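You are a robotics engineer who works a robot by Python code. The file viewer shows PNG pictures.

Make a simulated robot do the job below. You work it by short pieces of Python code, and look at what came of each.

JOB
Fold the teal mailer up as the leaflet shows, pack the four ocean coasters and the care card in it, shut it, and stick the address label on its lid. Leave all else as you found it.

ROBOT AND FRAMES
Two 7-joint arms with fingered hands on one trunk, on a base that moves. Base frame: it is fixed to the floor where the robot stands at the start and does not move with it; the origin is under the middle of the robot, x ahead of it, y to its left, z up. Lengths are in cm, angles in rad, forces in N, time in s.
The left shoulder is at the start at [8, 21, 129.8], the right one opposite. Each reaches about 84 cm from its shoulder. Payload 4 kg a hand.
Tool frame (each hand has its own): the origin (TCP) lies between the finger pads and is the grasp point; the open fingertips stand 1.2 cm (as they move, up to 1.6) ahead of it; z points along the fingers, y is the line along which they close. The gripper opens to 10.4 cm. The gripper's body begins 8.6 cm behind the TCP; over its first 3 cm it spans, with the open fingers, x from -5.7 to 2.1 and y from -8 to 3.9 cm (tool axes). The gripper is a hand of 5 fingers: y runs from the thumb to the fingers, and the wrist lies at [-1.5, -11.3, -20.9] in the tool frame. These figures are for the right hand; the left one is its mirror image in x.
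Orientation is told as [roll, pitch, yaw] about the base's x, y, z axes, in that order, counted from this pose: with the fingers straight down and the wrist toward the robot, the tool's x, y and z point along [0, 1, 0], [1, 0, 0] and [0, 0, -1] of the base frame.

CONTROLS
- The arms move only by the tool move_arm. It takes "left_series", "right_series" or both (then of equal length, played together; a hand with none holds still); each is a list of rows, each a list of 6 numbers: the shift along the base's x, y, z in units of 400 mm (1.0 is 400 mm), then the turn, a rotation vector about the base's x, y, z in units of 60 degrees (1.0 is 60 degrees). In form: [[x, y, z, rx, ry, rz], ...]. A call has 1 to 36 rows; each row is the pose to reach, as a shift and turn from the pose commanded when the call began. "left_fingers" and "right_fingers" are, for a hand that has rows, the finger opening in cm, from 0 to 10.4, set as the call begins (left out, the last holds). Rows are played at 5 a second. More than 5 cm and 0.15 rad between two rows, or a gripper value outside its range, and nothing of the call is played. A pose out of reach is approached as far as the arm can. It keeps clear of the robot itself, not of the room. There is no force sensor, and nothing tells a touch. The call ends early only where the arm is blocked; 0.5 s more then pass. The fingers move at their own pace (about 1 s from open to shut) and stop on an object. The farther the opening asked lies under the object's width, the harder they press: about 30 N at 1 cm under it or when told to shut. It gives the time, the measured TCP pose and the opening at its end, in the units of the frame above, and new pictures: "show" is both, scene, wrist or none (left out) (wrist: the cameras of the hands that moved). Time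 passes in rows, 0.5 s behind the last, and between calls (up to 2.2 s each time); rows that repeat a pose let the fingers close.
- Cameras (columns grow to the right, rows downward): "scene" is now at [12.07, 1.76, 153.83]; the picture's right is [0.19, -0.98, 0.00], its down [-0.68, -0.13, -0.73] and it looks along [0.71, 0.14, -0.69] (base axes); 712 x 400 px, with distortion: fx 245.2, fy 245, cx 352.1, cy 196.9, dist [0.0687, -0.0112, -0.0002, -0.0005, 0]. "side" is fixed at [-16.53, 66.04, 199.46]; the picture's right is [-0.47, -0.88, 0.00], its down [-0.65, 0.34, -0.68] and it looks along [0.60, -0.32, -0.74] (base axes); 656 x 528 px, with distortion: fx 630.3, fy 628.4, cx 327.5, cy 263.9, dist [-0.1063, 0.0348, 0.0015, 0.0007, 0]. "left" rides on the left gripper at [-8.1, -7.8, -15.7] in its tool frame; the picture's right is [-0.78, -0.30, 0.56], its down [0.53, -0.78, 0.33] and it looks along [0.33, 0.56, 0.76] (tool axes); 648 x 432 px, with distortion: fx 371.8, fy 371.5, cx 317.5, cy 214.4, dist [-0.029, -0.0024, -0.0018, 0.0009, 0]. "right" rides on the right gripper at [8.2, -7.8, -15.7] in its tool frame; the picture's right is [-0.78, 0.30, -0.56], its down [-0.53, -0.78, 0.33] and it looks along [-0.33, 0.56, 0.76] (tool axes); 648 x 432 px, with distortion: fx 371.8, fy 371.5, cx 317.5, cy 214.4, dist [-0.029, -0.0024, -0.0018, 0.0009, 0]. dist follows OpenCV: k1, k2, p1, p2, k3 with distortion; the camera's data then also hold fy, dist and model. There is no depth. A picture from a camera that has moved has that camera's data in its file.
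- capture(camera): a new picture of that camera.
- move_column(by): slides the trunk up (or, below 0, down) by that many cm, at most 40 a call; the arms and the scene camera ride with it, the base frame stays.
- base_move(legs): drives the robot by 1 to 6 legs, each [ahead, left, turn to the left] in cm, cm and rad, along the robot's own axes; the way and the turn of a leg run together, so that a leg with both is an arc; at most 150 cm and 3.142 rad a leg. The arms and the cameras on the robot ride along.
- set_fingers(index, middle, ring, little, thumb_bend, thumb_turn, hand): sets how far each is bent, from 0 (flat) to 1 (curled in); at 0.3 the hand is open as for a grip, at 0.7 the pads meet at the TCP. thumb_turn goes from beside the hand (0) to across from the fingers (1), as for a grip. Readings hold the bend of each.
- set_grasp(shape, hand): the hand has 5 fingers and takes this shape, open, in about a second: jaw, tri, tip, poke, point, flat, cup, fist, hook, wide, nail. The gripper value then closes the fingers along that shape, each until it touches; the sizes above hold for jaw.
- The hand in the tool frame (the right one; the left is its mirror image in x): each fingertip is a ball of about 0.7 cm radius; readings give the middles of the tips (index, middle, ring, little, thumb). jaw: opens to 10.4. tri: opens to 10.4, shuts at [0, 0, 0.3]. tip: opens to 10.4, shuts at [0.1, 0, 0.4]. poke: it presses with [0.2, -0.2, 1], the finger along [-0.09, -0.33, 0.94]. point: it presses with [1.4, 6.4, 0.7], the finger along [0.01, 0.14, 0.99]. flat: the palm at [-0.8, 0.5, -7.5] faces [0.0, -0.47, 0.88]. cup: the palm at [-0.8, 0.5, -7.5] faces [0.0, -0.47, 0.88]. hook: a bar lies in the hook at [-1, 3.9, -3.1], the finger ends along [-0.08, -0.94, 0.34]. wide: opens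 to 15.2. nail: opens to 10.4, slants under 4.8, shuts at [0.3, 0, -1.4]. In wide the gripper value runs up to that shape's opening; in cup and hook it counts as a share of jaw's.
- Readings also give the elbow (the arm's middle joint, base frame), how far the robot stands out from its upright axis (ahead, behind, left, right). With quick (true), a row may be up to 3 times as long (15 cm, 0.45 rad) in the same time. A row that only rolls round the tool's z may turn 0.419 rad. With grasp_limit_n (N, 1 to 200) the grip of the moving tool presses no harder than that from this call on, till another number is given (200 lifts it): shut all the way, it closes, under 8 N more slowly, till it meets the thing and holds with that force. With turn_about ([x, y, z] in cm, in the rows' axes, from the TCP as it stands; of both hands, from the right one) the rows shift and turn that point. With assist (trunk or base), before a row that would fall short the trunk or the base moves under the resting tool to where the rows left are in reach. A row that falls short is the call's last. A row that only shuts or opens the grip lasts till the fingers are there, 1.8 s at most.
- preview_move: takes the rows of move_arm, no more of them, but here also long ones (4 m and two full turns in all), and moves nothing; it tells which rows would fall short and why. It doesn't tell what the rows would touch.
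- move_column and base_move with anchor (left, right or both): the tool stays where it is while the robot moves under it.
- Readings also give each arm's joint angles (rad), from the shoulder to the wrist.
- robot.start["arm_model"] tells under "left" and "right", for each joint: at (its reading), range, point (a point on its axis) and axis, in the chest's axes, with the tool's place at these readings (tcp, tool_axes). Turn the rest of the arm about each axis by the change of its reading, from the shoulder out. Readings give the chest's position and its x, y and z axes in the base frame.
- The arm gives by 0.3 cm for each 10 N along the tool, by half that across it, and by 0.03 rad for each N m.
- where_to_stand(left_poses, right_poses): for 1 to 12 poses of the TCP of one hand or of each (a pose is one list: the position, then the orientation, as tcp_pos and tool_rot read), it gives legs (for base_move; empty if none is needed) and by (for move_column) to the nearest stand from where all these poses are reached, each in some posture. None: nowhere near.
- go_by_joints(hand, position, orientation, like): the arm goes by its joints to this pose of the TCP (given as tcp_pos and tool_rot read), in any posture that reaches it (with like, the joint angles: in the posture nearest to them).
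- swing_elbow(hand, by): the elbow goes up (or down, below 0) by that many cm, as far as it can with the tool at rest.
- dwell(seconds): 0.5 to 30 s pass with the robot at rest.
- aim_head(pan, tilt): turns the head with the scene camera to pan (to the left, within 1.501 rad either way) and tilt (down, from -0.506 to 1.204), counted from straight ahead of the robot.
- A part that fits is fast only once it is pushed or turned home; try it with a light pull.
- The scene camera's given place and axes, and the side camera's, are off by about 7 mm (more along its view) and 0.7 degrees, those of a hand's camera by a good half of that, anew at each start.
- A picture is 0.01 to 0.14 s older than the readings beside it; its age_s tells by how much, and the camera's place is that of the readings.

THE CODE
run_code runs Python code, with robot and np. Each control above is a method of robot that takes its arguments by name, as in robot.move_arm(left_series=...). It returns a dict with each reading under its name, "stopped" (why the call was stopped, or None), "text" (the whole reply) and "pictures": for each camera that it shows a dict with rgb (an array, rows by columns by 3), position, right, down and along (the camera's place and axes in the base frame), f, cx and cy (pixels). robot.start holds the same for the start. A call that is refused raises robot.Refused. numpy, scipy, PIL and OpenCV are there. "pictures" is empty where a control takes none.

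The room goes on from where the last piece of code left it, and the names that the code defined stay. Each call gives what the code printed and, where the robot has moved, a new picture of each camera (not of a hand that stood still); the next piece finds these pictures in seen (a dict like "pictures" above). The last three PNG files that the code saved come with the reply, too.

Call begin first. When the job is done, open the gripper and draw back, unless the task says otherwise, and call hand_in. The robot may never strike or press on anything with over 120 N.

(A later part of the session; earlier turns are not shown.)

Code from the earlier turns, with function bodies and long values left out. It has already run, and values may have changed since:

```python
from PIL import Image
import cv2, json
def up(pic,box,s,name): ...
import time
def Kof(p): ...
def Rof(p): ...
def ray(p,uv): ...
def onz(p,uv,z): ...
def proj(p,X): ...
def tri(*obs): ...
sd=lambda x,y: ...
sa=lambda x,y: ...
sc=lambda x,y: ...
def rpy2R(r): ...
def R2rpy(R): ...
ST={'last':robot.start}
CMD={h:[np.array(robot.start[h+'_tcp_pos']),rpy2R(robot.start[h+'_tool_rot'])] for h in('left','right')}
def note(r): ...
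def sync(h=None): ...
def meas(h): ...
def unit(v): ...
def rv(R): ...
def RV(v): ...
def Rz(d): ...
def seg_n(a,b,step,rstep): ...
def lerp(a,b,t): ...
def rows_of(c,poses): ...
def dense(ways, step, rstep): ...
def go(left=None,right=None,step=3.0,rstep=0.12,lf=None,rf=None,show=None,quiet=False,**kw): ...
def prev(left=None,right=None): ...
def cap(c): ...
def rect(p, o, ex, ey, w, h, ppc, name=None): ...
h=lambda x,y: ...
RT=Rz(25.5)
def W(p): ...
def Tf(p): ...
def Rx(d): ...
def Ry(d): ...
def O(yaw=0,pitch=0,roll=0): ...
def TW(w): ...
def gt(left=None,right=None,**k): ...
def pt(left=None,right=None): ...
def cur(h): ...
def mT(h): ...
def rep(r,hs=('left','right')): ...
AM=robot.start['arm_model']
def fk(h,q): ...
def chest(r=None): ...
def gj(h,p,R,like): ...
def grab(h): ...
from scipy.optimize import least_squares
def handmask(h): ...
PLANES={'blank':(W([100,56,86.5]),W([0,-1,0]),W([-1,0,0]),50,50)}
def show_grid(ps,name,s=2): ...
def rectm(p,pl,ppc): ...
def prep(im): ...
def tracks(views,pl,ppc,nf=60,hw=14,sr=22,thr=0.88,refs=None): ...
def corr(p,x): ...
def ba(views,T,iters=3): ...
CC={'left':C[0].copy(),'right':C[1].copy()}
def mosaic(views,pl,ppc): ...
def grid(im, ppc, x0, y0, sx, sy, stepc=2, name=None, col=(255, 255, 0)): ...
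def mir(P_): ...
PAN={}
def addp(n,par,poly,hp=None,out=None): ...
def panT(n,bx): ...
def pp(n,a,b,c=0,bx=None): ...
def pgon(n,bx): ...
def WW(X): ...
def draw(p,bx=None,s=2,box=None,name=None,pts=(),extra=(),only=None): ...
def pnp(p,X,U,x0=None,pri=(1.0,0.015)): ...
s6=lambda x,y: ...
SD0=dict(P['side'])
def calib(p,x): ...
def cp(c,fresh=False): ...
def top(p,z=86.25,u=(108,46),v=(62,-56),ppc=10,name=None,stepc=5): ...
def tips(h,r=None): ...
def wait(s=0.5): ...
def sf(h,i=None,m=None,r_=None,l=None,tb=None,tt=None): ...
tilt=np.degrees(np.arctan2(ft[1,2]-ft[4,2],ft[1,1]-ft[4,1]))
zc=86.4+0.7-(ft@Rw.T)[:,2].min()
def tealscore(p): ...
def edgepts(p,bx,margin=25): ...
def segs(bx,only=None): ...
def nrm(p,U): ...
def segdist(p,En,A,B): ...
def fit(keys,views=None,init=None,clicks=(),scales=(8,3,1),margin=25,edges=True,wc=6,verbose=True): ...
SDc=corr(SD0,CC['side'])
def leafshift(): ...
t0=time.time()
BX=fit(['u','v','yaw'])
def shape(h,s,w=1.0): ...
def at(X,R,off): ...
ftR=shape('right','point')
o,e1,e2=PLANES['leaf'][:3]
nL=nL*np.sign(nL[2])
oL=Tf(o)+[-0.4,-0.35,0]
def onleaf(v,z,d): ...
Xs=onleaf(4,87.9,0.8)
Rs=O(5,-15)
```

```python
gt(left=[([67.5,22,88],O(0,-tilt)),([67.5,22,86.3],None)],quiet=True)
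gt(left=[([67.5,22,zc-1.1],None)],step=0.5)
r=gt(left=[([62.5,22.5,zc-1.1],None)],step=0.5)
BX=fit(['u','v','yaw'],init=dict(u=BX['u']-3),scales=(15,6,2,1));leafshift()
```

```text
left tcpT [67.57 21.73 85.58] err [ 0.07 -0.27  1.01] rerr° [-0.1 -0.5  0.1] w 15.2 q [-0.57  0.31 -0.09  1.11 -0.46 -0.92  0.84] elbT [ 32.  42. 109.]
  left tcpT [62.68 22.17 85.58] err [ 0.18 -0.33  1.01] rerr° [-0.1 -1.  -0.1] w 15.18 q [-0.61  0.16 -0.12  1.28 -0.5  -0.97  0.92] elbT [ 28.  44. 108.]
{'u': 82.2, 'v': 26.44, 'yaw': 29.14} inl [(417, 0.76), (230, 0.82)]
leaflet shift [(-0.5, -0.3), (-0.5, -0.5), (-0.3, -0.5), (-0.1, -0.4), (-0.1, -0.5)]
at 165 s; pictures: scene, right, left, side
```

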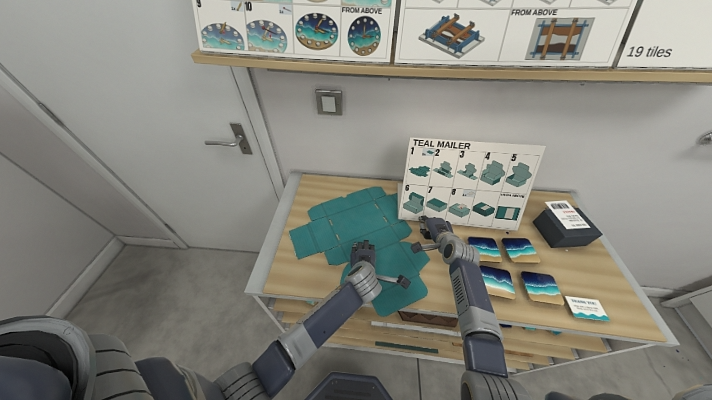

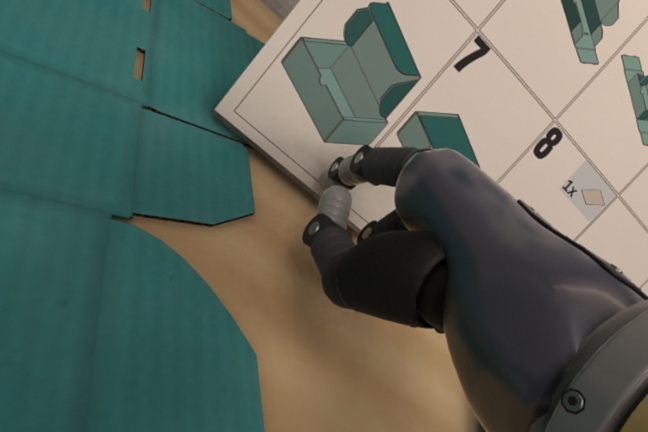

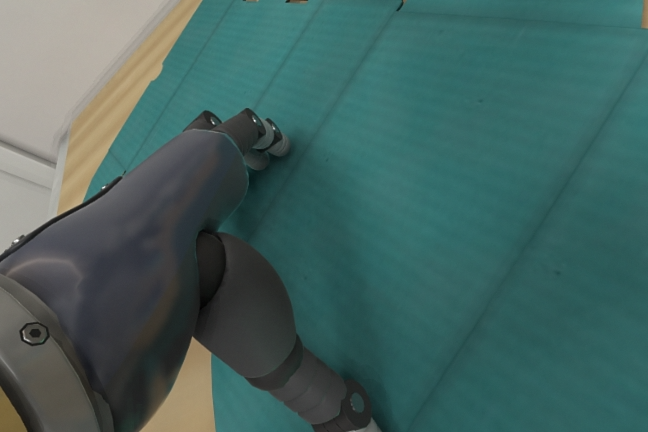

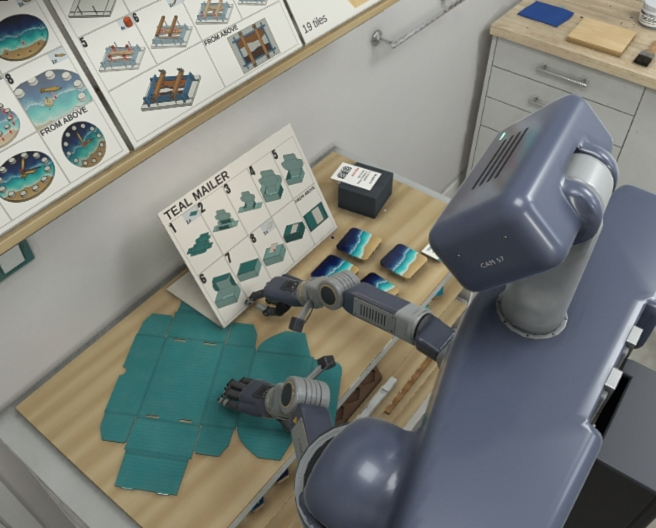

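```python
print(ST['last']['right_fingertips'][0],ST['last']['right_bend'],tips('right')[0])
gt(left=[([62.5,22.5,89],None)],quiet=True)
ftL=shape('left','flat');print(ftL)
Rf=O(0,0,0)
gt(left=[at([76,21,89],Rf,ftL[1]),at([76,21,87.6],Rf,ftL[1])],quiet=True)
for z in(87.0,86.6,86.2):
    gt(left=[at([76,21,z],Rf,ftL[1])],step=.5,quiet=True);r=wait();print(z,mT('left')[0]-cur('left')[0],tips('left')[:,2],r['left_bend'])
gt(left=[at([71,21.5,86.2],Rf,ftL[1])],step=.5)
BX=fit(['u','v','yaw'],init=dict(u=BX['u']-2.5),scales=(15,6,2,1));leafshift()
```

```text
[1.43, 6.18, -0.01] [0.29, 1.0, 1.0, 1.0, 0.98, 0.87] [83.56  3.97 88.55]
[[-1.22  9.6  -2.38]
 [ 0.95 10.68 -1.93]
 [ 3.34  9.82 -2.38]
 [ 5.47  7.39 -3.45]
 [-4.15  5.62 -4.57]]
87.0 [-0.22 -0.13  0.27] [87.74 87.29 87.75 88.82 89.91] [0.0, 0.0, 0.0, 0.0, 0.7, 0.0]
86.6 [-0.14 -0.16  0.26] [87.38 87.15 87.38 88.44 89.54] [0.0, 0.0, 0.0, 0.0, 0.7, 0.0]
86.2 [-0.09 -0.2   0.42] [87.27 86.98 87.28 88.36 89.37] [0.0, 0.0, 0.0, 0.0, 0.7, 0.0]
  left tcpT [60.42 20.38 84.7 ] err [ 0.1  -0.17  0.43] rerr° [-0.  -1.3 -0.1] w 0.01 q [-0.67  0.15 -0.15  1.27 -0.54 -1.01  1.02] elbT [ 28.  44. 108.]
{'u': 82.09, 'v': 26.42, 'yaw': 29.21} inl [(399, 0.78), (238, 0.79)]
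leaflet shift [(-0.5, -0.3), (-0.5, -0.4), (-0.3, -0.5), (-0.1, -0.4), (-0.1, -0.5)]
at 175 s; pictures: scene, left, side
```

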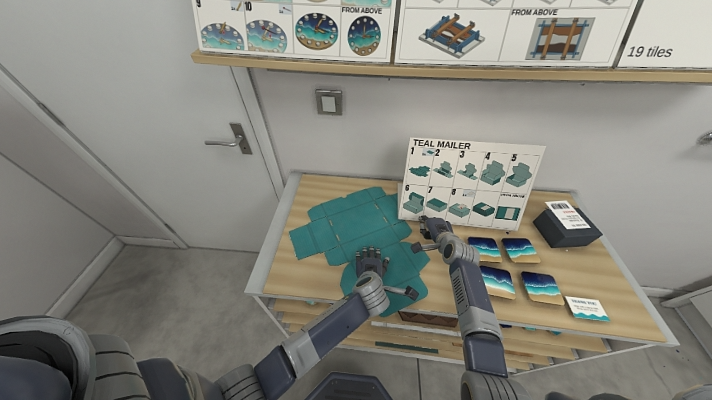

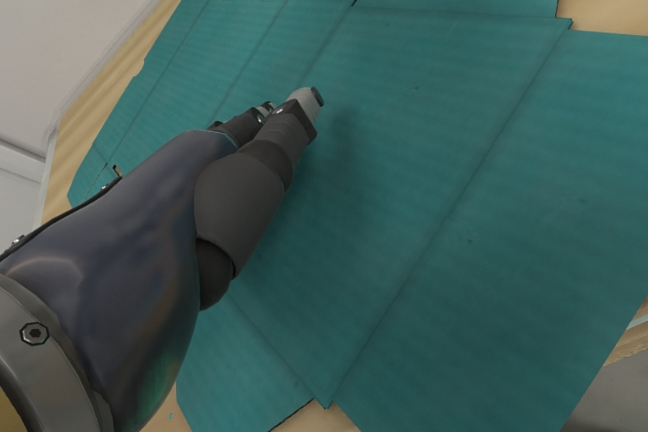

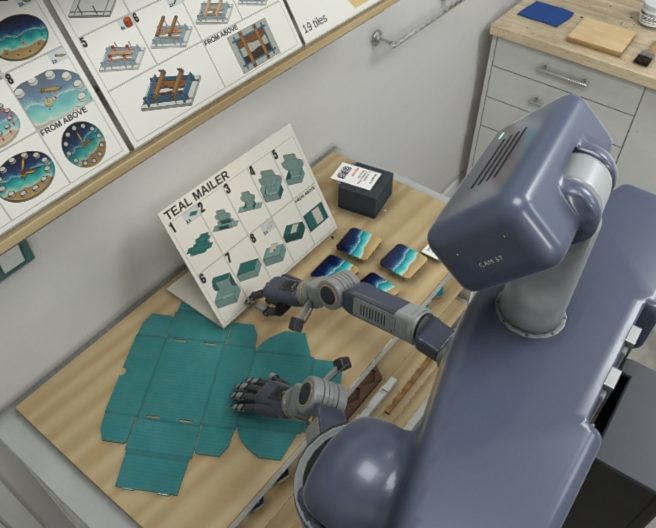

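```python
gt(left=[at([71,21.5,92],Rf,ftL[1])],quiet=True)
shape('left','wide');ftW=np.array(ST['last']['left_fingertips'])
Rs2=O(0,-30)
Xt=onleaf(-7,109.5,0.8);print(Xt)
gt(right=[at(Xs+[-3,0,1],Rs,ftR[0]),at(Xt+[-5,0,0],Rs2,ftR[0]),at(Xt+[-1,0,0],Rs2,ftR[0])])
gt(right=[at(Xt+[1.3,0,0.3],Rs2,ftR[0])],step=0.3);wait();print(tips('right')[0]);leafshift()
Image.fromarray(np.hstack([draw(SDc,box=(140,110,350,350),s=3,only=[]),draw(cp('side',True),box=(140,110,350,350),s=3,only=[])])).save('a.png')
```

```text
[ 95.64  -7.   109.5 ]
  right tcpT [ 89.12  -8.6  106.9 ] err [-0.25 -0.35  0.09] rerr° [ 0.  -0.1 -0. ] w 9.61 q [ 0.4   0.62 -0.17  1.14  0.48 -0.62 -0.41] elbT [ 40.  -3. 112.]
  right tcpT [ 91.6   -8.42 107.18] err [-0.07 -0.17  0.07] rerr° [ 0.  -0.3 -0. ] w 9.61 q [ 0.38  0.7  -0.17  1.02  0.49 -0.58 -0.41] elbT [ 43.  -4. 113.]
[ 97.02  -6.97 110.37]
leaflet shift [(0.5, -0.2), (0.2, -0.6), (0.3, -0.7), None, (0.5, -0.9)]
at 184 s; pictures: scene, right, left, side, a.png
```

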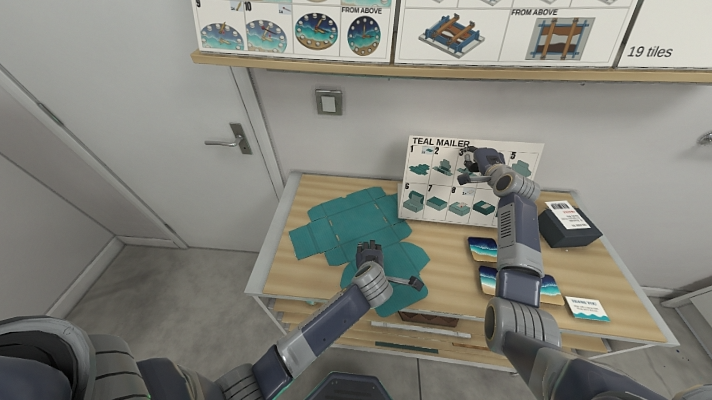

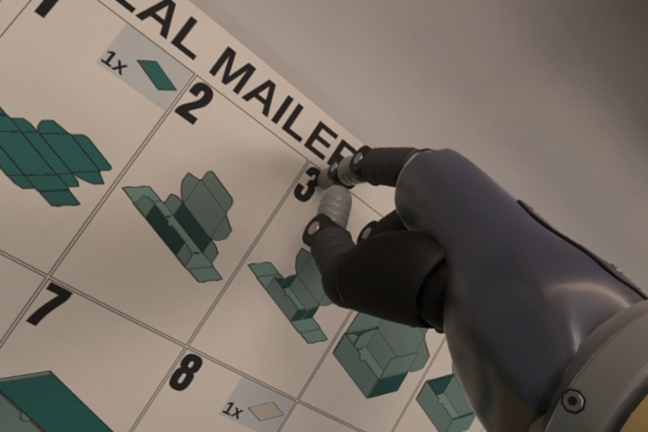

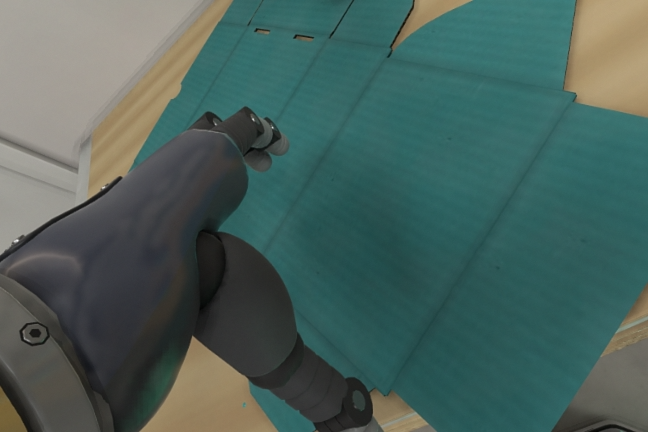

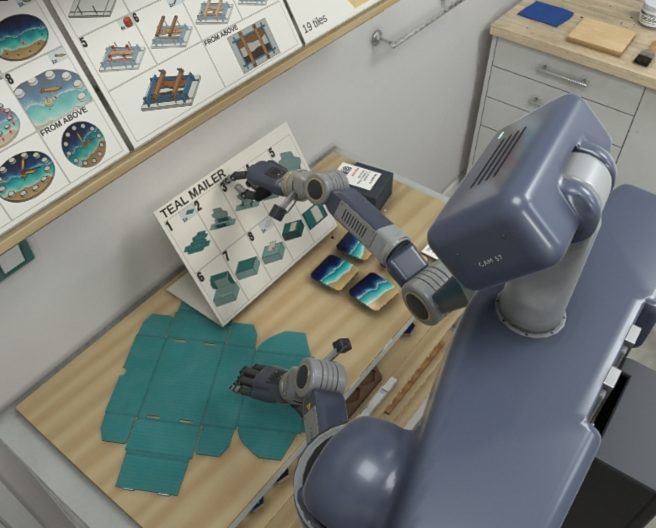

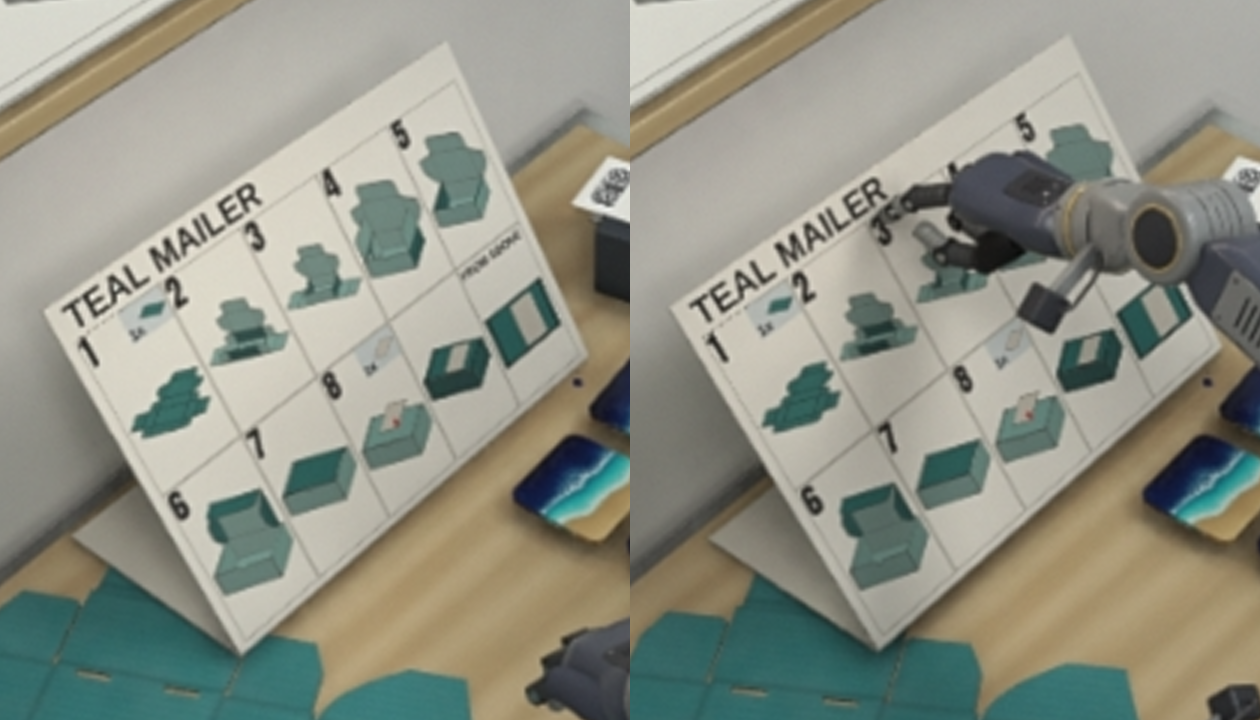

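```python
gt(right=[at(Xt+[1.7,0,0.4],Rs2,ftR[0])],step=0.3,quiet=True)
gt(left=[([74,23,89],O(0,-tilt)),([74,23,86.3],None)],quiet=True)
gt(left=[([74,23,zc-.6],None)],step=0.5)
r=gt(left=[([67,24,zc-.6],O(-3,-tilt))],step=0.7)
BX=fit(['u','v','yaw'],init=dict(u=BX['u']-4),scales=(15,6,2,1));leafshift()
```

```text
left tcpT [73.97 22.78 85.62] err [-0.03 -0.22  0.55] rerr° [ 0.2 -0.6 -0.1] w 15.23 q [-0.49  0.49 -0.07  0.89 -0.41 -0.83  0.75] elbT [ 37.  40. 110.]
  left tcpT [67.19 23.67 85.63] err [ 0.19 -0.33  0.56] rerr° [ 0.3 -0.6  0.1] w 15.18 q [-0.51  0.25 -0.09  1.2  -0.4  -0.9   0.71] elbT [ 31.  43. 108.]
{'u': 82.04, 'v': 26.45, 'yaw': 29.35} inl [(405, 0.78), (232, 0.84)]
leaflet shift [(0.8, -0.2), (0.4, -0.7), (0.5, -0.8), None, (0.7, -1.0)]
at 190 s; pictures: scene, left, side
```

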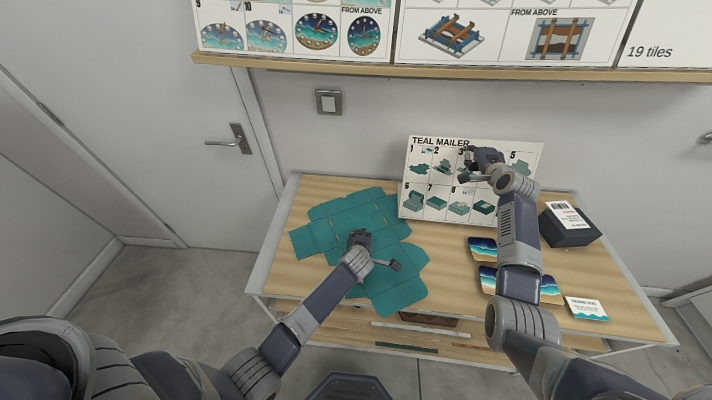

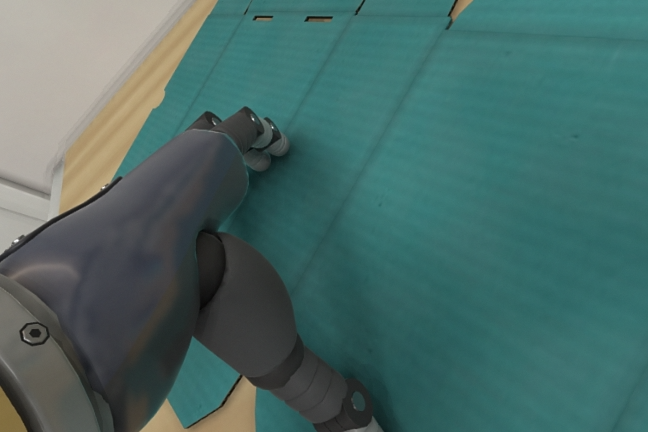

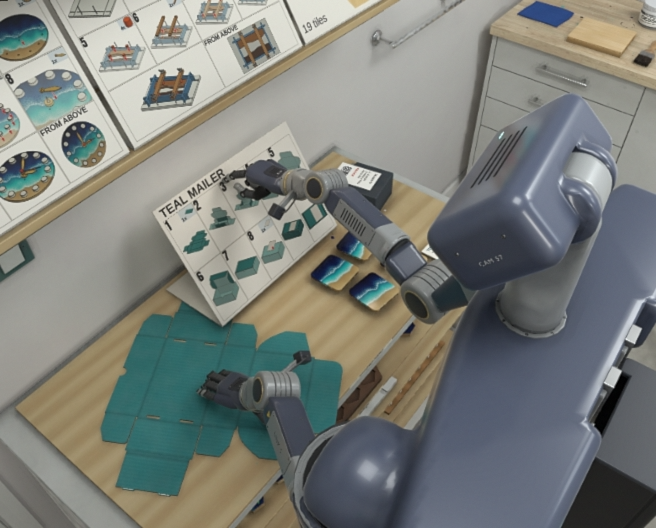

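```python
c=pp('lid',-16.5,0);print(c)
gt(left=[([67,24,89],None),([c[0],c[1],89],O(-55,-tilt)),([c[0],c[1],86.3],None)],quiet=True)
gt(left=[([c[0],c[1],zc-.6],None)],step=0.5)
r=gt(left=[([c[0]-5,c[1]+2,zc-.6],O(-58,-tilt))],step=0.6)
BX=fit(['u','v','yaw'],init=dict(u=BX['u']-3),scales=(15,6,2,1));leafshift()
```

```text
[67.66 18.36 86.4 ]
  left tcpT [67.63 18.21 85.73] err [-0.03 -0.15  0.66] rerr° [-0.3 -0.4  0.1] w 15.22 q [-0.32  0.41 -0.18  1.    0.47 -0.84 -0.67] elbT [ 36.  42. 110.]
  left tcpT [62.72 20.11 85.71] err [ 0.06 -0.25  0.64] rerr° [-0.  -0.6  0.2] w 15.15 q [-0.29  0.23 -0.18  1.22  0.46 -0.9  -0.72] elbT [ 31.  44. 108.]
{'u': 82.04, 'v': 26.47, 'yaw': 29.34} inl [(394, 0.78), (236, 0.83)]
leaflet shift [(0.7, -0.2), (0.3, -0.6), (0.5, -0.8), None, (0.7, -1.0)]
at 196 s; pictures: scene, right, left, side
```

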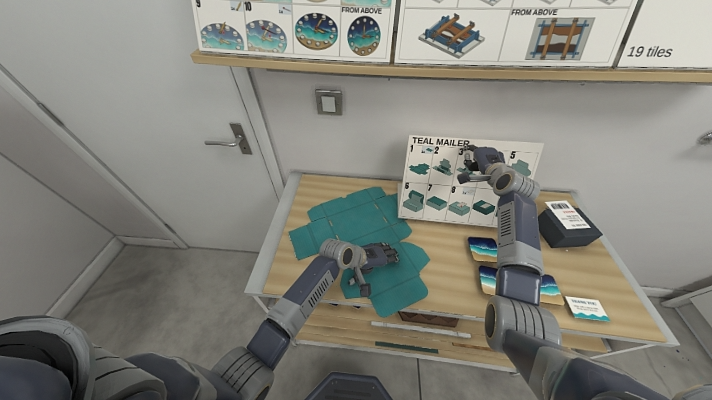

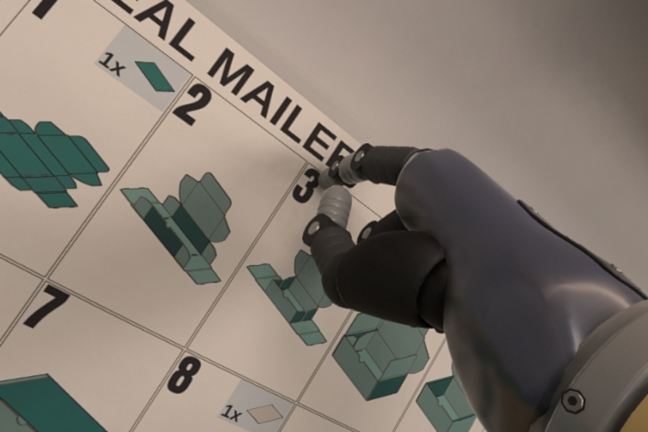

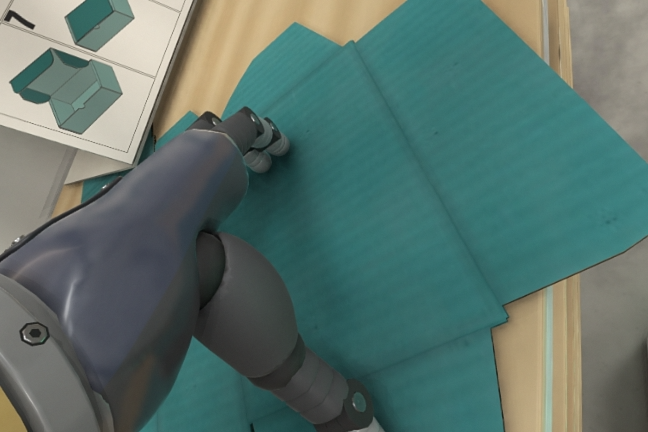

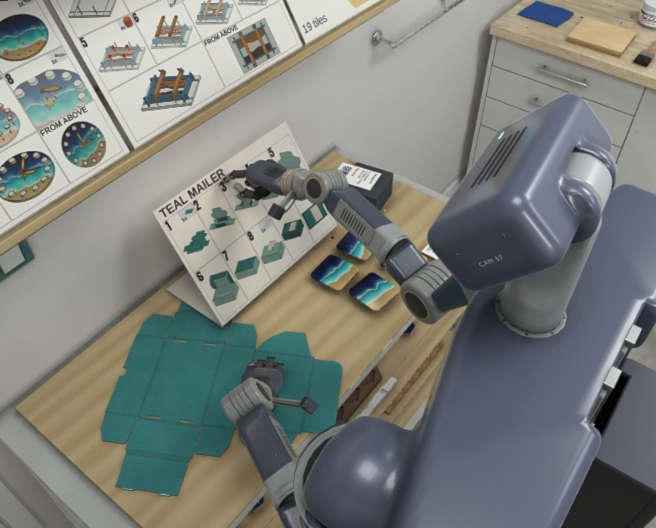

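```python
gt(left=[([62,24,98],O(-40,-10))],quiet=True)
ftJ=shape('left','tri');print(ftJ)
G=pp('T',-31.7,6.3);print(G,pp('T',-33.2,6.8),pp('T',-31.2,8.8))
for pit in(-60,-75):
    print(pit);pt(left=[([46,22,92],O(-30,pit)),(G,O(-30,pit)),([35,31,88],O(-50,pit))])
```

```text
[[-0.84  5.78  0.32]
 [ 0.87  5.91  0.38]
 [ 2.5  -0.68 -5.48]
 [ 3.69 -0.85 -6.12]
 [-0.11 -5.89  0.18]]
[51.32 16.43 86.4 ] [49.77 16.13 86.4 ] [50.53 18.85 86.4 ]
-60
every row is in reach
left fingertips at the last pose, as now bent (base frame): [[20.7, 40.7, 93.0], [21.6, 42.3, 93.1], [14.6, 47.2, 90.3], [14.5, 48.6, 90.6], [15.6, 44.0, 83.0]]
-75
every row is in reach
left fingertips at the last pose, as now bent (base frame): [[19.4, 41.3, 93.7], [20.3, 42.9, 93.8], [14.2, 47.4, 88.9], [14.1, 48.8, 89.0], [16.9, 43.4, 82.4]]
at 200 s; pictures: scene, right, left, side
```

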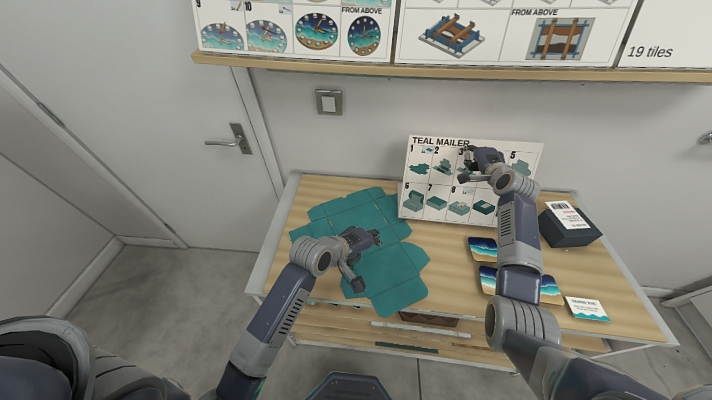

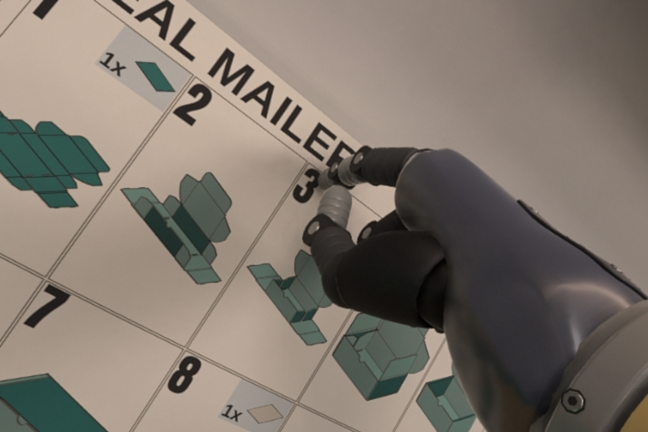

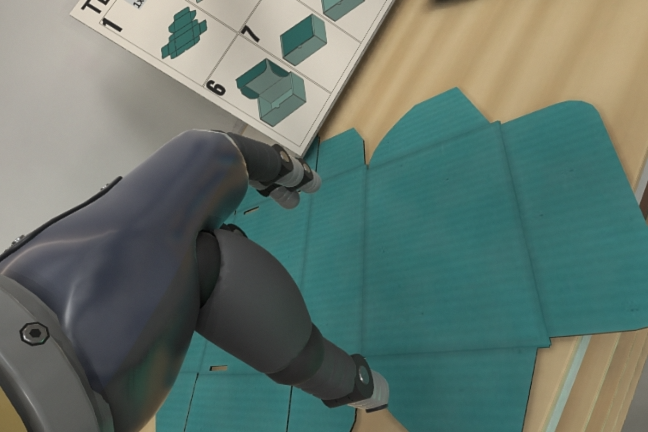

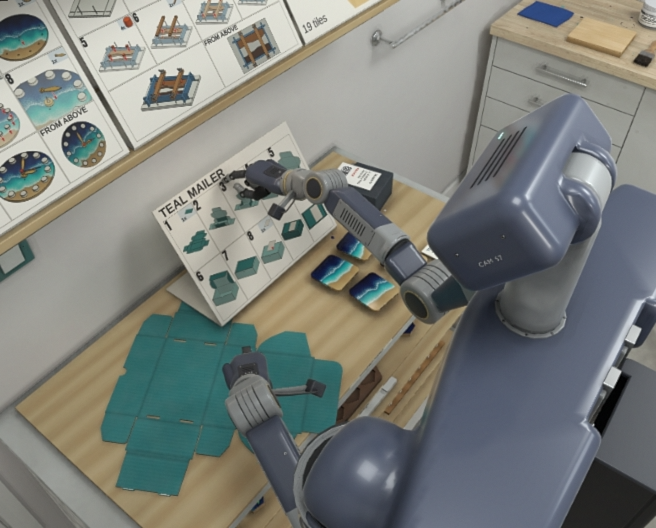

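```python
Rp=O(-20,-75)
gt(left=[([46,22,98],O(-25,-50)),([44.5,19,86.6],Rp)],lf=4.0)
r=gt(left=[([50.9,16.4,86.5],Rp)],step=1.0);wait();print(tips('left'))
draw(cp('left',True),name='a.png');
```

```text
left tcpT [44.28 18.63 86.93] err [-0.22 -0.37  0.33] rerr° [-0.1  0.   0.2] w 4.06 q [ 0.98 -0.31 -1.31  0.25 -0.15  1.76 -0.29] elbT [ 19.  38. 109.]
  left tcpT [50.75 16.23 86.89] err [-0.15 -0.17  0.39] rerr° [-0.1  0.1  0.2] w 4.06 q [ 1.66 -0.34 -1.64  0.07 -0.46  1.74 -0.28] elbT [ 24.  35. 109.]
[[51.49 15.05 89.39]
 [52.01 16.71 89.43]
 [46.46 20.47 87.66]
 [46.1  21.81 87.78]
 [50.32 16.41 84.11]]
at 207 s; pictures: scene, right, left, side, a.png
```

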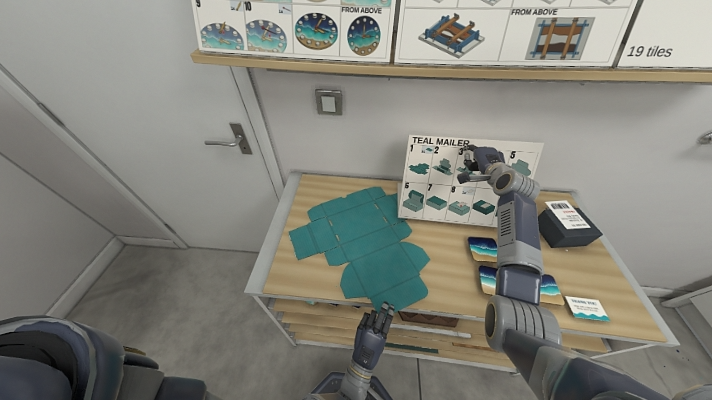

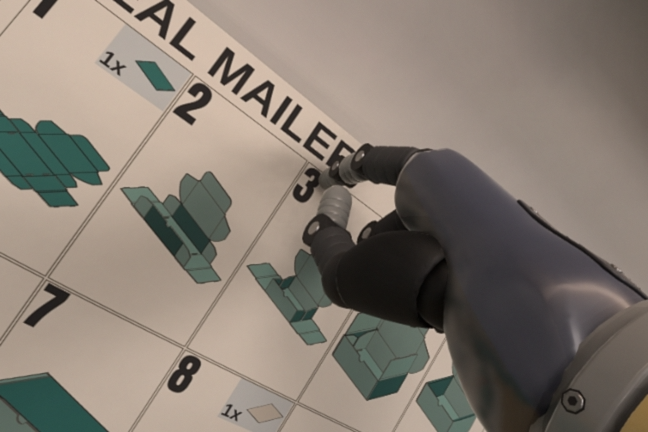

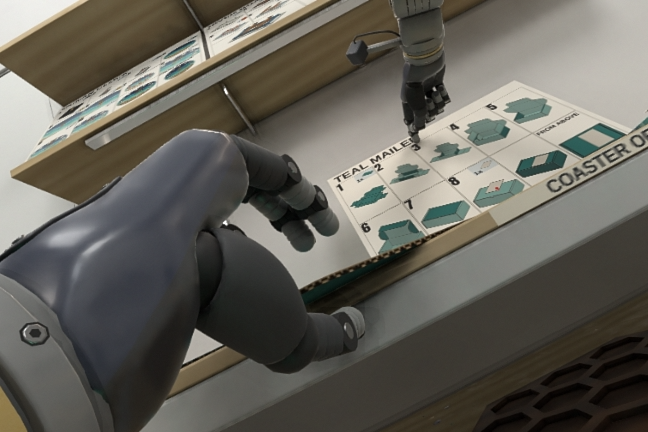

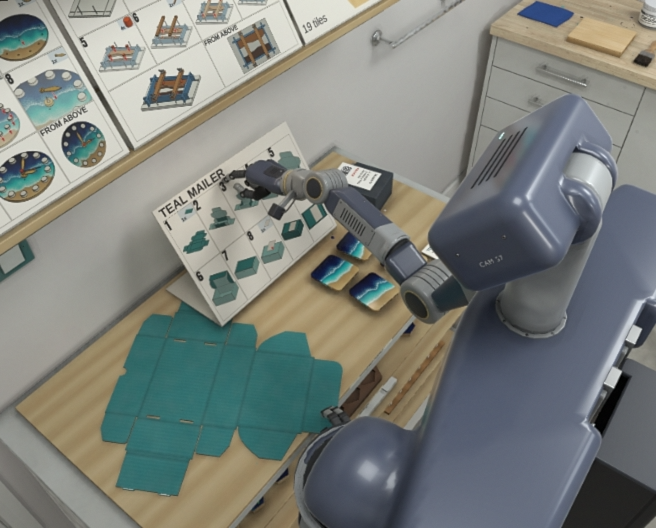

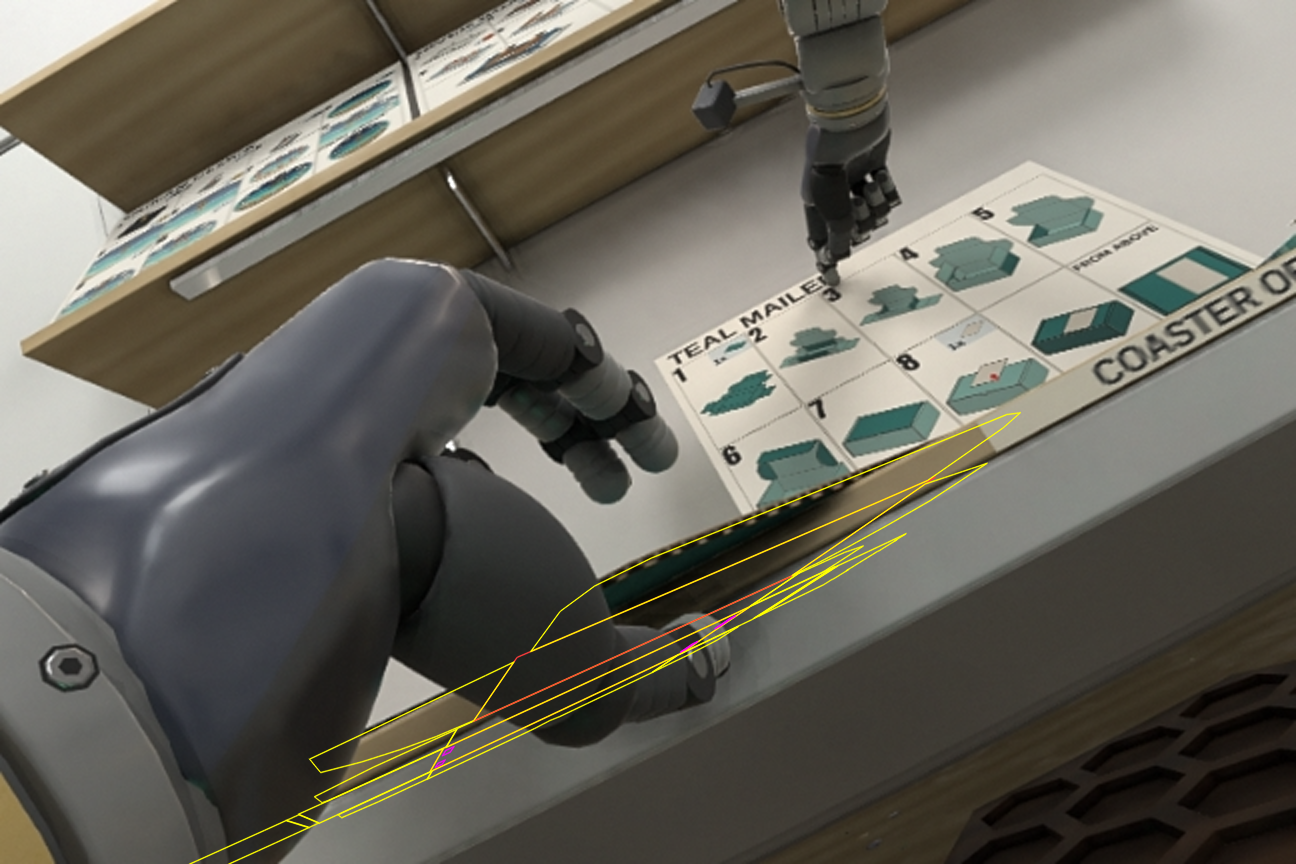

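```python
def hold(h,n=1,**k):
    return go(**{h:[(CMD[h][0],CMD[h][1])]*n},**k)
def grip(h,w,limit=None,n=6,quiet=False):
    k={'lf' if h=='left' else 'rf':w}
    if limit: k['grasp_limit_n']=limit
    return hold(h,n,quiet=quiet,**k)
gt(left=[([51.5,16.4,86.4],Rp)],step=1.0,lf=2.0,quiet=True)
grip('left',0,12);print(tips('left'))
gt(left=[([46.5,18,87.2],O(-24,-75))],step=0.7)
BX=fit(['u','v','yaw'],init=dict(u=BX['u']-4.5,v=BX['v']+.5),scales=(15,6,2,1));leafshift()
```

```text
left tcpT [51.3  16.39 86.74] err [-0.2  -0.01  0.34] rerr° [-0.1  0.   0.2] w 0.01 q [ 1.73 -0.34 -1.67  0.04 -0.5   1.74 -0.28] elbT [ 26.  35. 109.]
[[51.56 15.38 87.33]
 [51.96 17.03 87.22]
 [46.21 20.89 87.72]
 [46.07 22.1  87.86]
 [51.45 16.34 85.95]]
  left tcpT [46.45 17.8  87.43] err [-0.05 -0.2   0.23] rerr° [-0.  -0.1 -0. ] w 0.02 q [ 0.92 -0.27 -1.34  0.36 -0.1   1.65 -0.25] elbT [ 19.  40. 109.]
{'u': 77.28, 'v': 26.97, 'yaw': 28.09} inl [(387, 0.84), (237, 0.93)]
leaflet shift [(0.6, 0.1), (0.4, -0.3), (0.5, -0.4), None, (0.6, -0.6)]
at 212 s; pictures: scene, left, side
```

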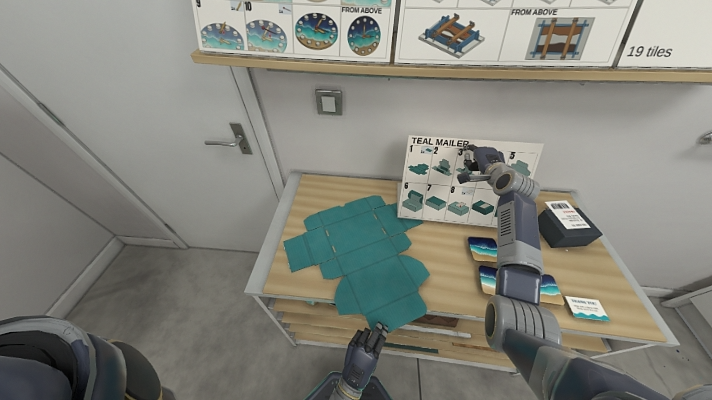

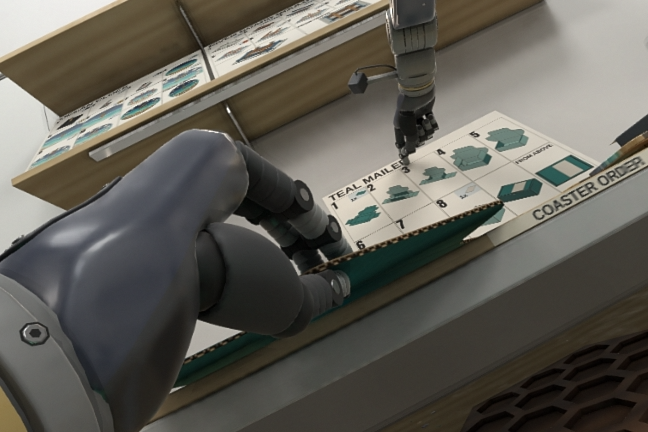

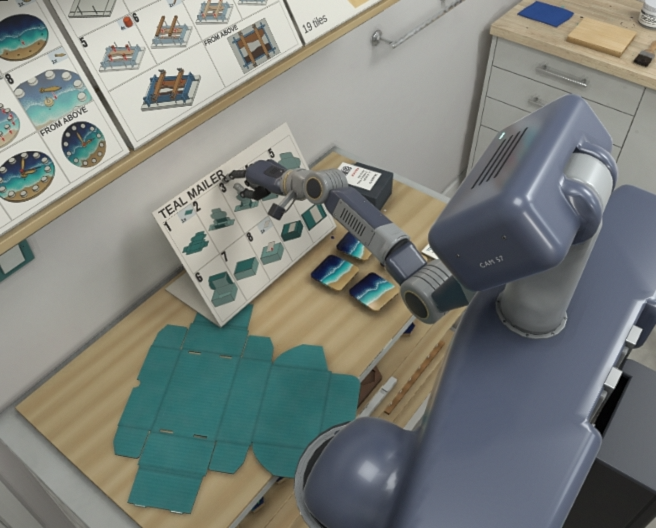

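```python
gt(left=[([38,24,87.6],O(-38,-75))],step=0.8)
BX=fit(['u','v','yaw'],init=dict(u=BX['u']-9,v=BX['v']+1,yaw=BX['yaw']-10),scales=(15,6,2,1));leafshift()
print(pp('IR',6.15,-25),pp('eFR',11.95,-16.25))
```

```text
left tcpT [37.92 23.87 87.68] err [-0.08 -0.13  0.08] rerr° [ 0.2 -0.1  0. ] w 0.01 q [-0.14 -0.35 -0.41  0.6  -0.18  1.67 -0.1 ] elbT [ 14.  47. 110.]
{'u': 70.12, 'v': 26.79, 'yaw': 16.68} inl [(315, 0.9), (268, 0.97)]
leaflet shift [(0.6, 0.1), (0.4, -0.3), (0.5, -0.4), None, (0.5, -0.5)]
[83.19  4.61 86.4 ] [86.23 14.65 86.4 ]
at 216 s; pictures: scene, right, left, side
```

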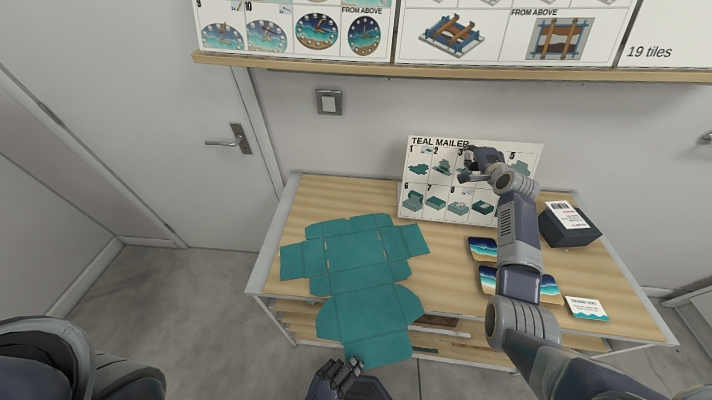

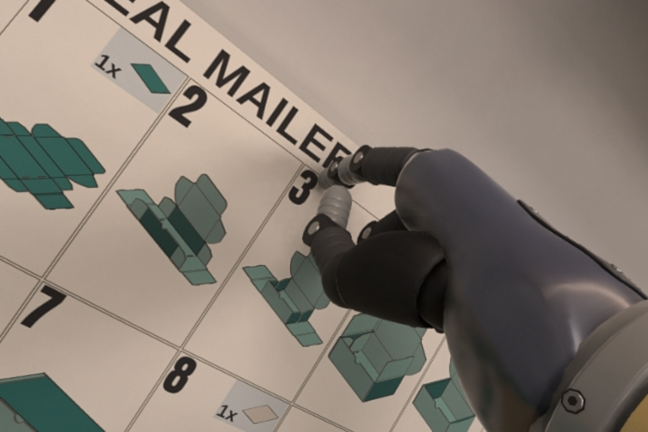

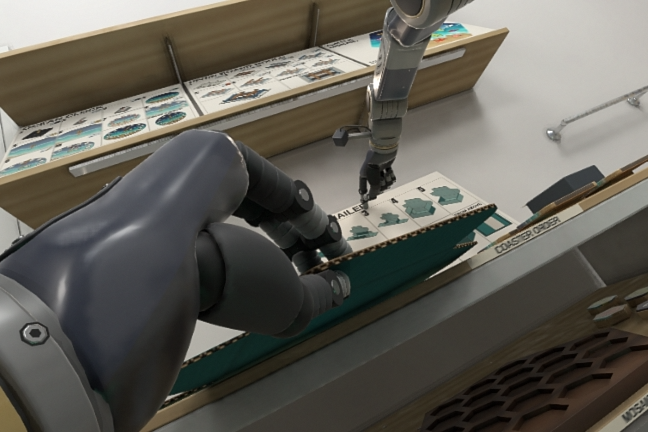

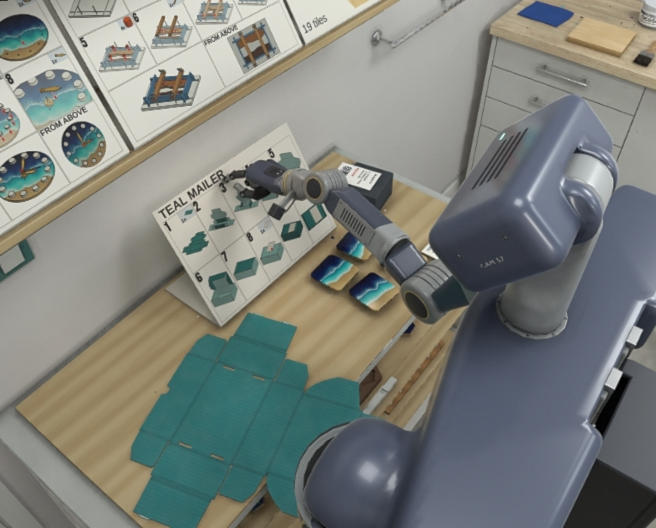

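```python
gt(right=[at(Xt+[-0.8,0,0],Rs2,ftR[0])],step=0.3,quiet=True)
gt(right=[at(Xt+[-10,0,0],Rs2,ftR[0]),([64,-6,104],O(20,-10))])
leafshift()
```

```text
right tcpT [ 63.8   -6.28 104.12] err [-0.2  -0.28  0.12] rerr° [ 0.3 -0.5 -0. ] w 0.03 q [ 0.69  0.17 -0.12  1.85  0.65 -1.46 -0.8 ] elbT [ 28.   1. 108.]
leaflet shift [(-0.3, 0.2), (-0.2, 0.0), (-0.1, -0.1), (0.0, 0.0), (0.0, -0.2)]
at 221 s; pictures: scene, right, side
```

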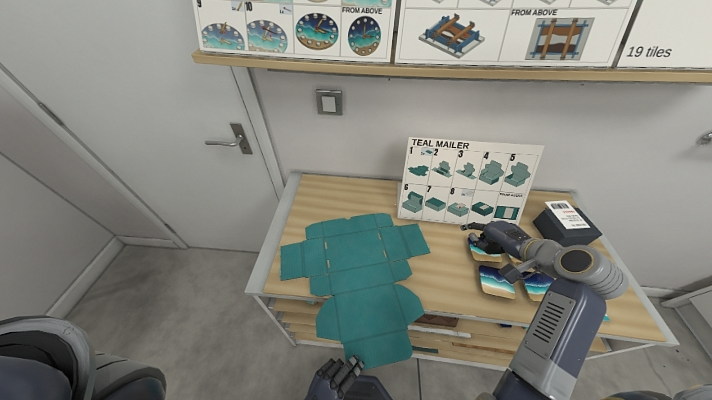

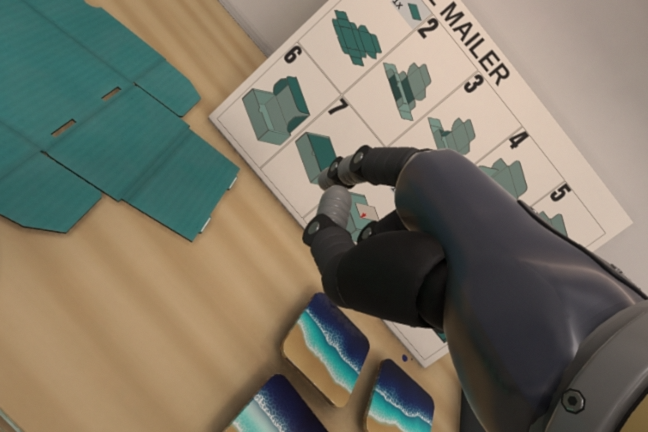

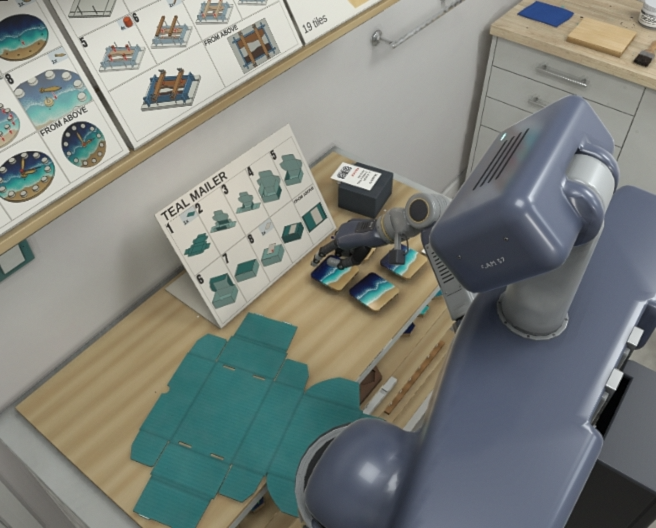

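```python
BX=fit(['u','v','yaw','T'],init=dict(T=10),views=[cp('side',True),cp('scene',True),cp('right',True)])
def rel(n,pose,bx=None):
    R,t=panT(n,bx or BX);return (R.T@(pose[0]-t),R.T@pose[1])
def ab(n,rl,bx):
    R,t=panT(n,bx);return (t+R@rl[0],R@rl[1])
def B_(**k): b=dict(BX);b.update(k);return b
GR=rel('T',cur('left'));print(GR[0],R2rpy(GR[1]))
def ik(h,p,R,q0,cA=None,wq=0.02):
    c,A=cA or chest();pc=A.T@(W(p)-c);Rc=A.T@RT@R;lo,hi=np.array(AM[h]['range']).T;q0=np.clip(q0,lo+.011,hi-.011)
    def f(q):
        t,Rr,_,_=fk(h,q);return np.r_[t-pc,20*rv(Rr@Rc.T),wq*(q-q0)]
    s=least_squares(f,q0,bounds=(lo+.01,hi-.01));return s.x,np.linalg.norm(s.fun[:6])
for yw in(10,-10,-25):
    print('yaw',yw);q=np.array(ST['last']['left_joint angles'])
    for th_ in(0,20,40,60,80,100,120):
        p,R=ab('T',GR,B_(u=70,v=28,yaw=yw,B=th_));c,A=chest();q,e=ik('left',p,R,q,(c-[0,0,6],A));print(th_,p,'wrist',p+R@[1.5,-11.3,-20.9],q,round(e,1))
```

```text
{'u': 70.06, 'v': 26.77, 'yaw': 16.23, 'T': 9.85} inl [(320, 0.85), (267, 0.97), (234, 0.98)]
[-31.69   6.3    0.36] [ 0.72 -1.36 -1.65]
yaw 10
0 [37.83 28.73 87.6 ] wrist [22.31 45.92 82.09] [-0.43 -0.59 -0.02  1.05 -0.31  1.51  0.14] 0.0
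20 [39.71 29.06 96.03] wrist [23.07 46.06 95.06] [-0.51 -0.91 -0.01  1.69 -0.22  0.98  0.43] 0.0
40 [ 44.32  29.87 103.3 ] wrist [ 28.15  46.95 106.98] [-0.74 -1.04  0.14  2.15 -0.07  0.4   0.74] 0.0
60 [ 51.09  31.06 108.53] wrist [ 36.93  48.5  116.42] [-1.27 -1.05  0.72  2.35  0.37 -0.18  1.08] 0.0
80 [ 59.22  32.5  111.09] wrist [ 48.37  50.52 122.24] [-1.74 -1.14  1.34  2.14  1.23 -0.54  0.98] 0.0
100 [ 67.72  34.   110.67] wrist [ 61.08  52.76 123.73] [-1.86 -1.02  1.57  1.83  1.58 -0.79  0.83] 4.2
120 [ 75.57  35.38 107.33] wrist [ 73.52  54.95 120.73] [-1.86 -0.95  1.57  1.64  1.69 -0.81  0.87] 10.9
yaw -10
0 [40.02 39.68 87.6 ] wrist [31.32 61.15 82.09] [-1.16 -0.62  0.56  0.87 -0.27  1.75  0.42] 0.0
20 [41.9  39.35 96.03] wrist [32.08 61.02 95.06] [-1.1  -0.99  0.49  1.52 -0.15  1.23  0.78] 0.0
40 [ 46.5   38.54 103.3 ] wrist [ 37.15  60.12 106.98] [-1.13 -1.14  0.73  1.91 -0.34  0.82  1.44] 0.0
60 [ 53.28  37.35 108.53] wrist [ 45.94  58.57 116.42] [-1.42 -1.14  1.15  2.   -0.83  0.66  2.5 ] 0.0
80 [ 61.41  35.91 111.09] wrist [ 57.38  56.56 122.24] [-1.85 -1.14  1.48  1.69 -0.94  0.85  2.99] 2.3
100 [ 69.91  34.41 110.67] wrist [ 70.08  54.32 123.73] [-1.86 -1.14  1.4   1.59 -0.77  0.74  2.99] 10.3
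120 [ 77.76  33.03 107.33] wrist [ 82.52  52.12 120.73] [-1.86 -1.14  1.27  1.53 -0.58  0.61  2.99] 18.9
yaw -25
0 [44.06 47.05 87.6 ] wrist [41.22 70.03 82.09] [-1.78 -0.72  0.72  0.55 -0.    2.    0.48] 0.9
20 [45.79 46.24 96.03] wrist [41.91 69.71 95.06] [-1.63 -1.12  0.6   1.2   0.11  1.54  0.81] 0.0
40 [ 50.03  44.26 103.3 ] wrist [ 46.59  67.53 106.98] [-1.44 -1.14  1.02  1.57 -0.35  1.2   1.61] 0.0
60 [ 56.27  41.36 108.53] wrist [ 54.67  63.76 116.42] [-1.67 -1.14  1.38  1.64 -0.69  1.08  2.38] 0.0
80 [ 63.75  37.87 111.09] wrist [ 65.2   58.85 122.24] [-1.86 -1.14  1.58  1.63 -0.96  1.04  2.96] 4.3
100 [ 71.57  34.22 110.67] wrist [ 76.89  53.4  123.73] [-1.86 -1.14  1.47  1.59 -0.87  0.86  2.99] 13.5
120 [ 78.8   30.85 107.33] wrist [ 88.34  48.06 120.73] [-1.86 -1.06  1.37  1.53 -0.8   0.73  2.99] 22.5
at 221 s; pictures: none, as the robot has not moved
```

```python
gt(left=[ab('T',GR,B_(u=70,v=28,yaw=10))],step=0.7)
BX=fit(['u','v','yaw','T'],init=dict(u=70,v=28,yaw=10),views=[cp('side',True),cp('scene',True),cp('right',True)])
ftF=shape('right','flat');print(ftF)
Rpin=O(70,0);Xp=pp('base',3,-3.5)
gt(right=[at(Xp+[0,0,10],Rpin,ftF[1]),at(Xp+[0,0,1.5],Rpin,ftF[1])],quiet=True)
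gt(right=[at(Xp+[0,0,-0.4],Rpin,ftF[1])],step=.5);print(tips('right'))
GR=rel('T',cur('left'))
gt(left=[ab('T',GR,B_(B=t_)) for t_ in range(3,31,3)],step=1.5)
BX=fit(['u','v','yaw','B','lid','T'],init=dict(B=30),views=[cp('side',True),cp('scene',True),cp('right',True)])
draw(cp('right',True),name='a.png');
```

```text
left tcpT [37.69 28.49 87.74] err [-0.14 -0.23  0.14] rerr° [-0.2  0.1  0.2] w 0.02 q [-0.42 -0.38 -0.05  0.64 -0.29  1.7   0.06] elbT [ 14.  51. 111.]
{'u': 70.13, 'v': 27.54, 'yaw': 9.39, 'T': 5.26} inl [(285, 0.95), (276, 0.92), (211, 1.0)]
[[ 1.21  9.65 -2.45]
 [-1.07 10.63 -1.94]
 [-3.18  9.75 -2.42]
 [-5.48  7.51 -3.56]
 [ 4.    5.56 -4.69]]
  right tcpT [68.87 14.73 84.41] err [-0.15 -0.23  0.35] rerr° [ 1.1 -0.5 -0.3] w 0.03 q [ 0.23  0.45 -0.39  0.93  0.84 -1.11 -1.35] elbT [ 37.  -0. 110.]
[[71.02 24.06 87.17]
 [73.6  24.63 86.95]
 [75.24 22.81 87.03]
 [76.58 19.8  88.13]
 [67.   21.24 89.21]]
  left tcpT [ 41.54  29.23 100.05] err [-0.18 -0.14  0.12] rerr° [ 0.1 -0.1  0.1] w 0.02 q [-0.55 -0.89  0.02  1.71 -0.2   0.81  0.57] elbT [  5.  58. 120.]
{'u': 70.0, 'v': 27.72, 'yaw': 9.36, 'B': 29.3, 'lid': 3.67, 'T': 2.05} inl [(283, 0.69), (207, 0.92), (152, 0.66)]
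at 232 s; pictures: scene, right, left, side, a.png
```

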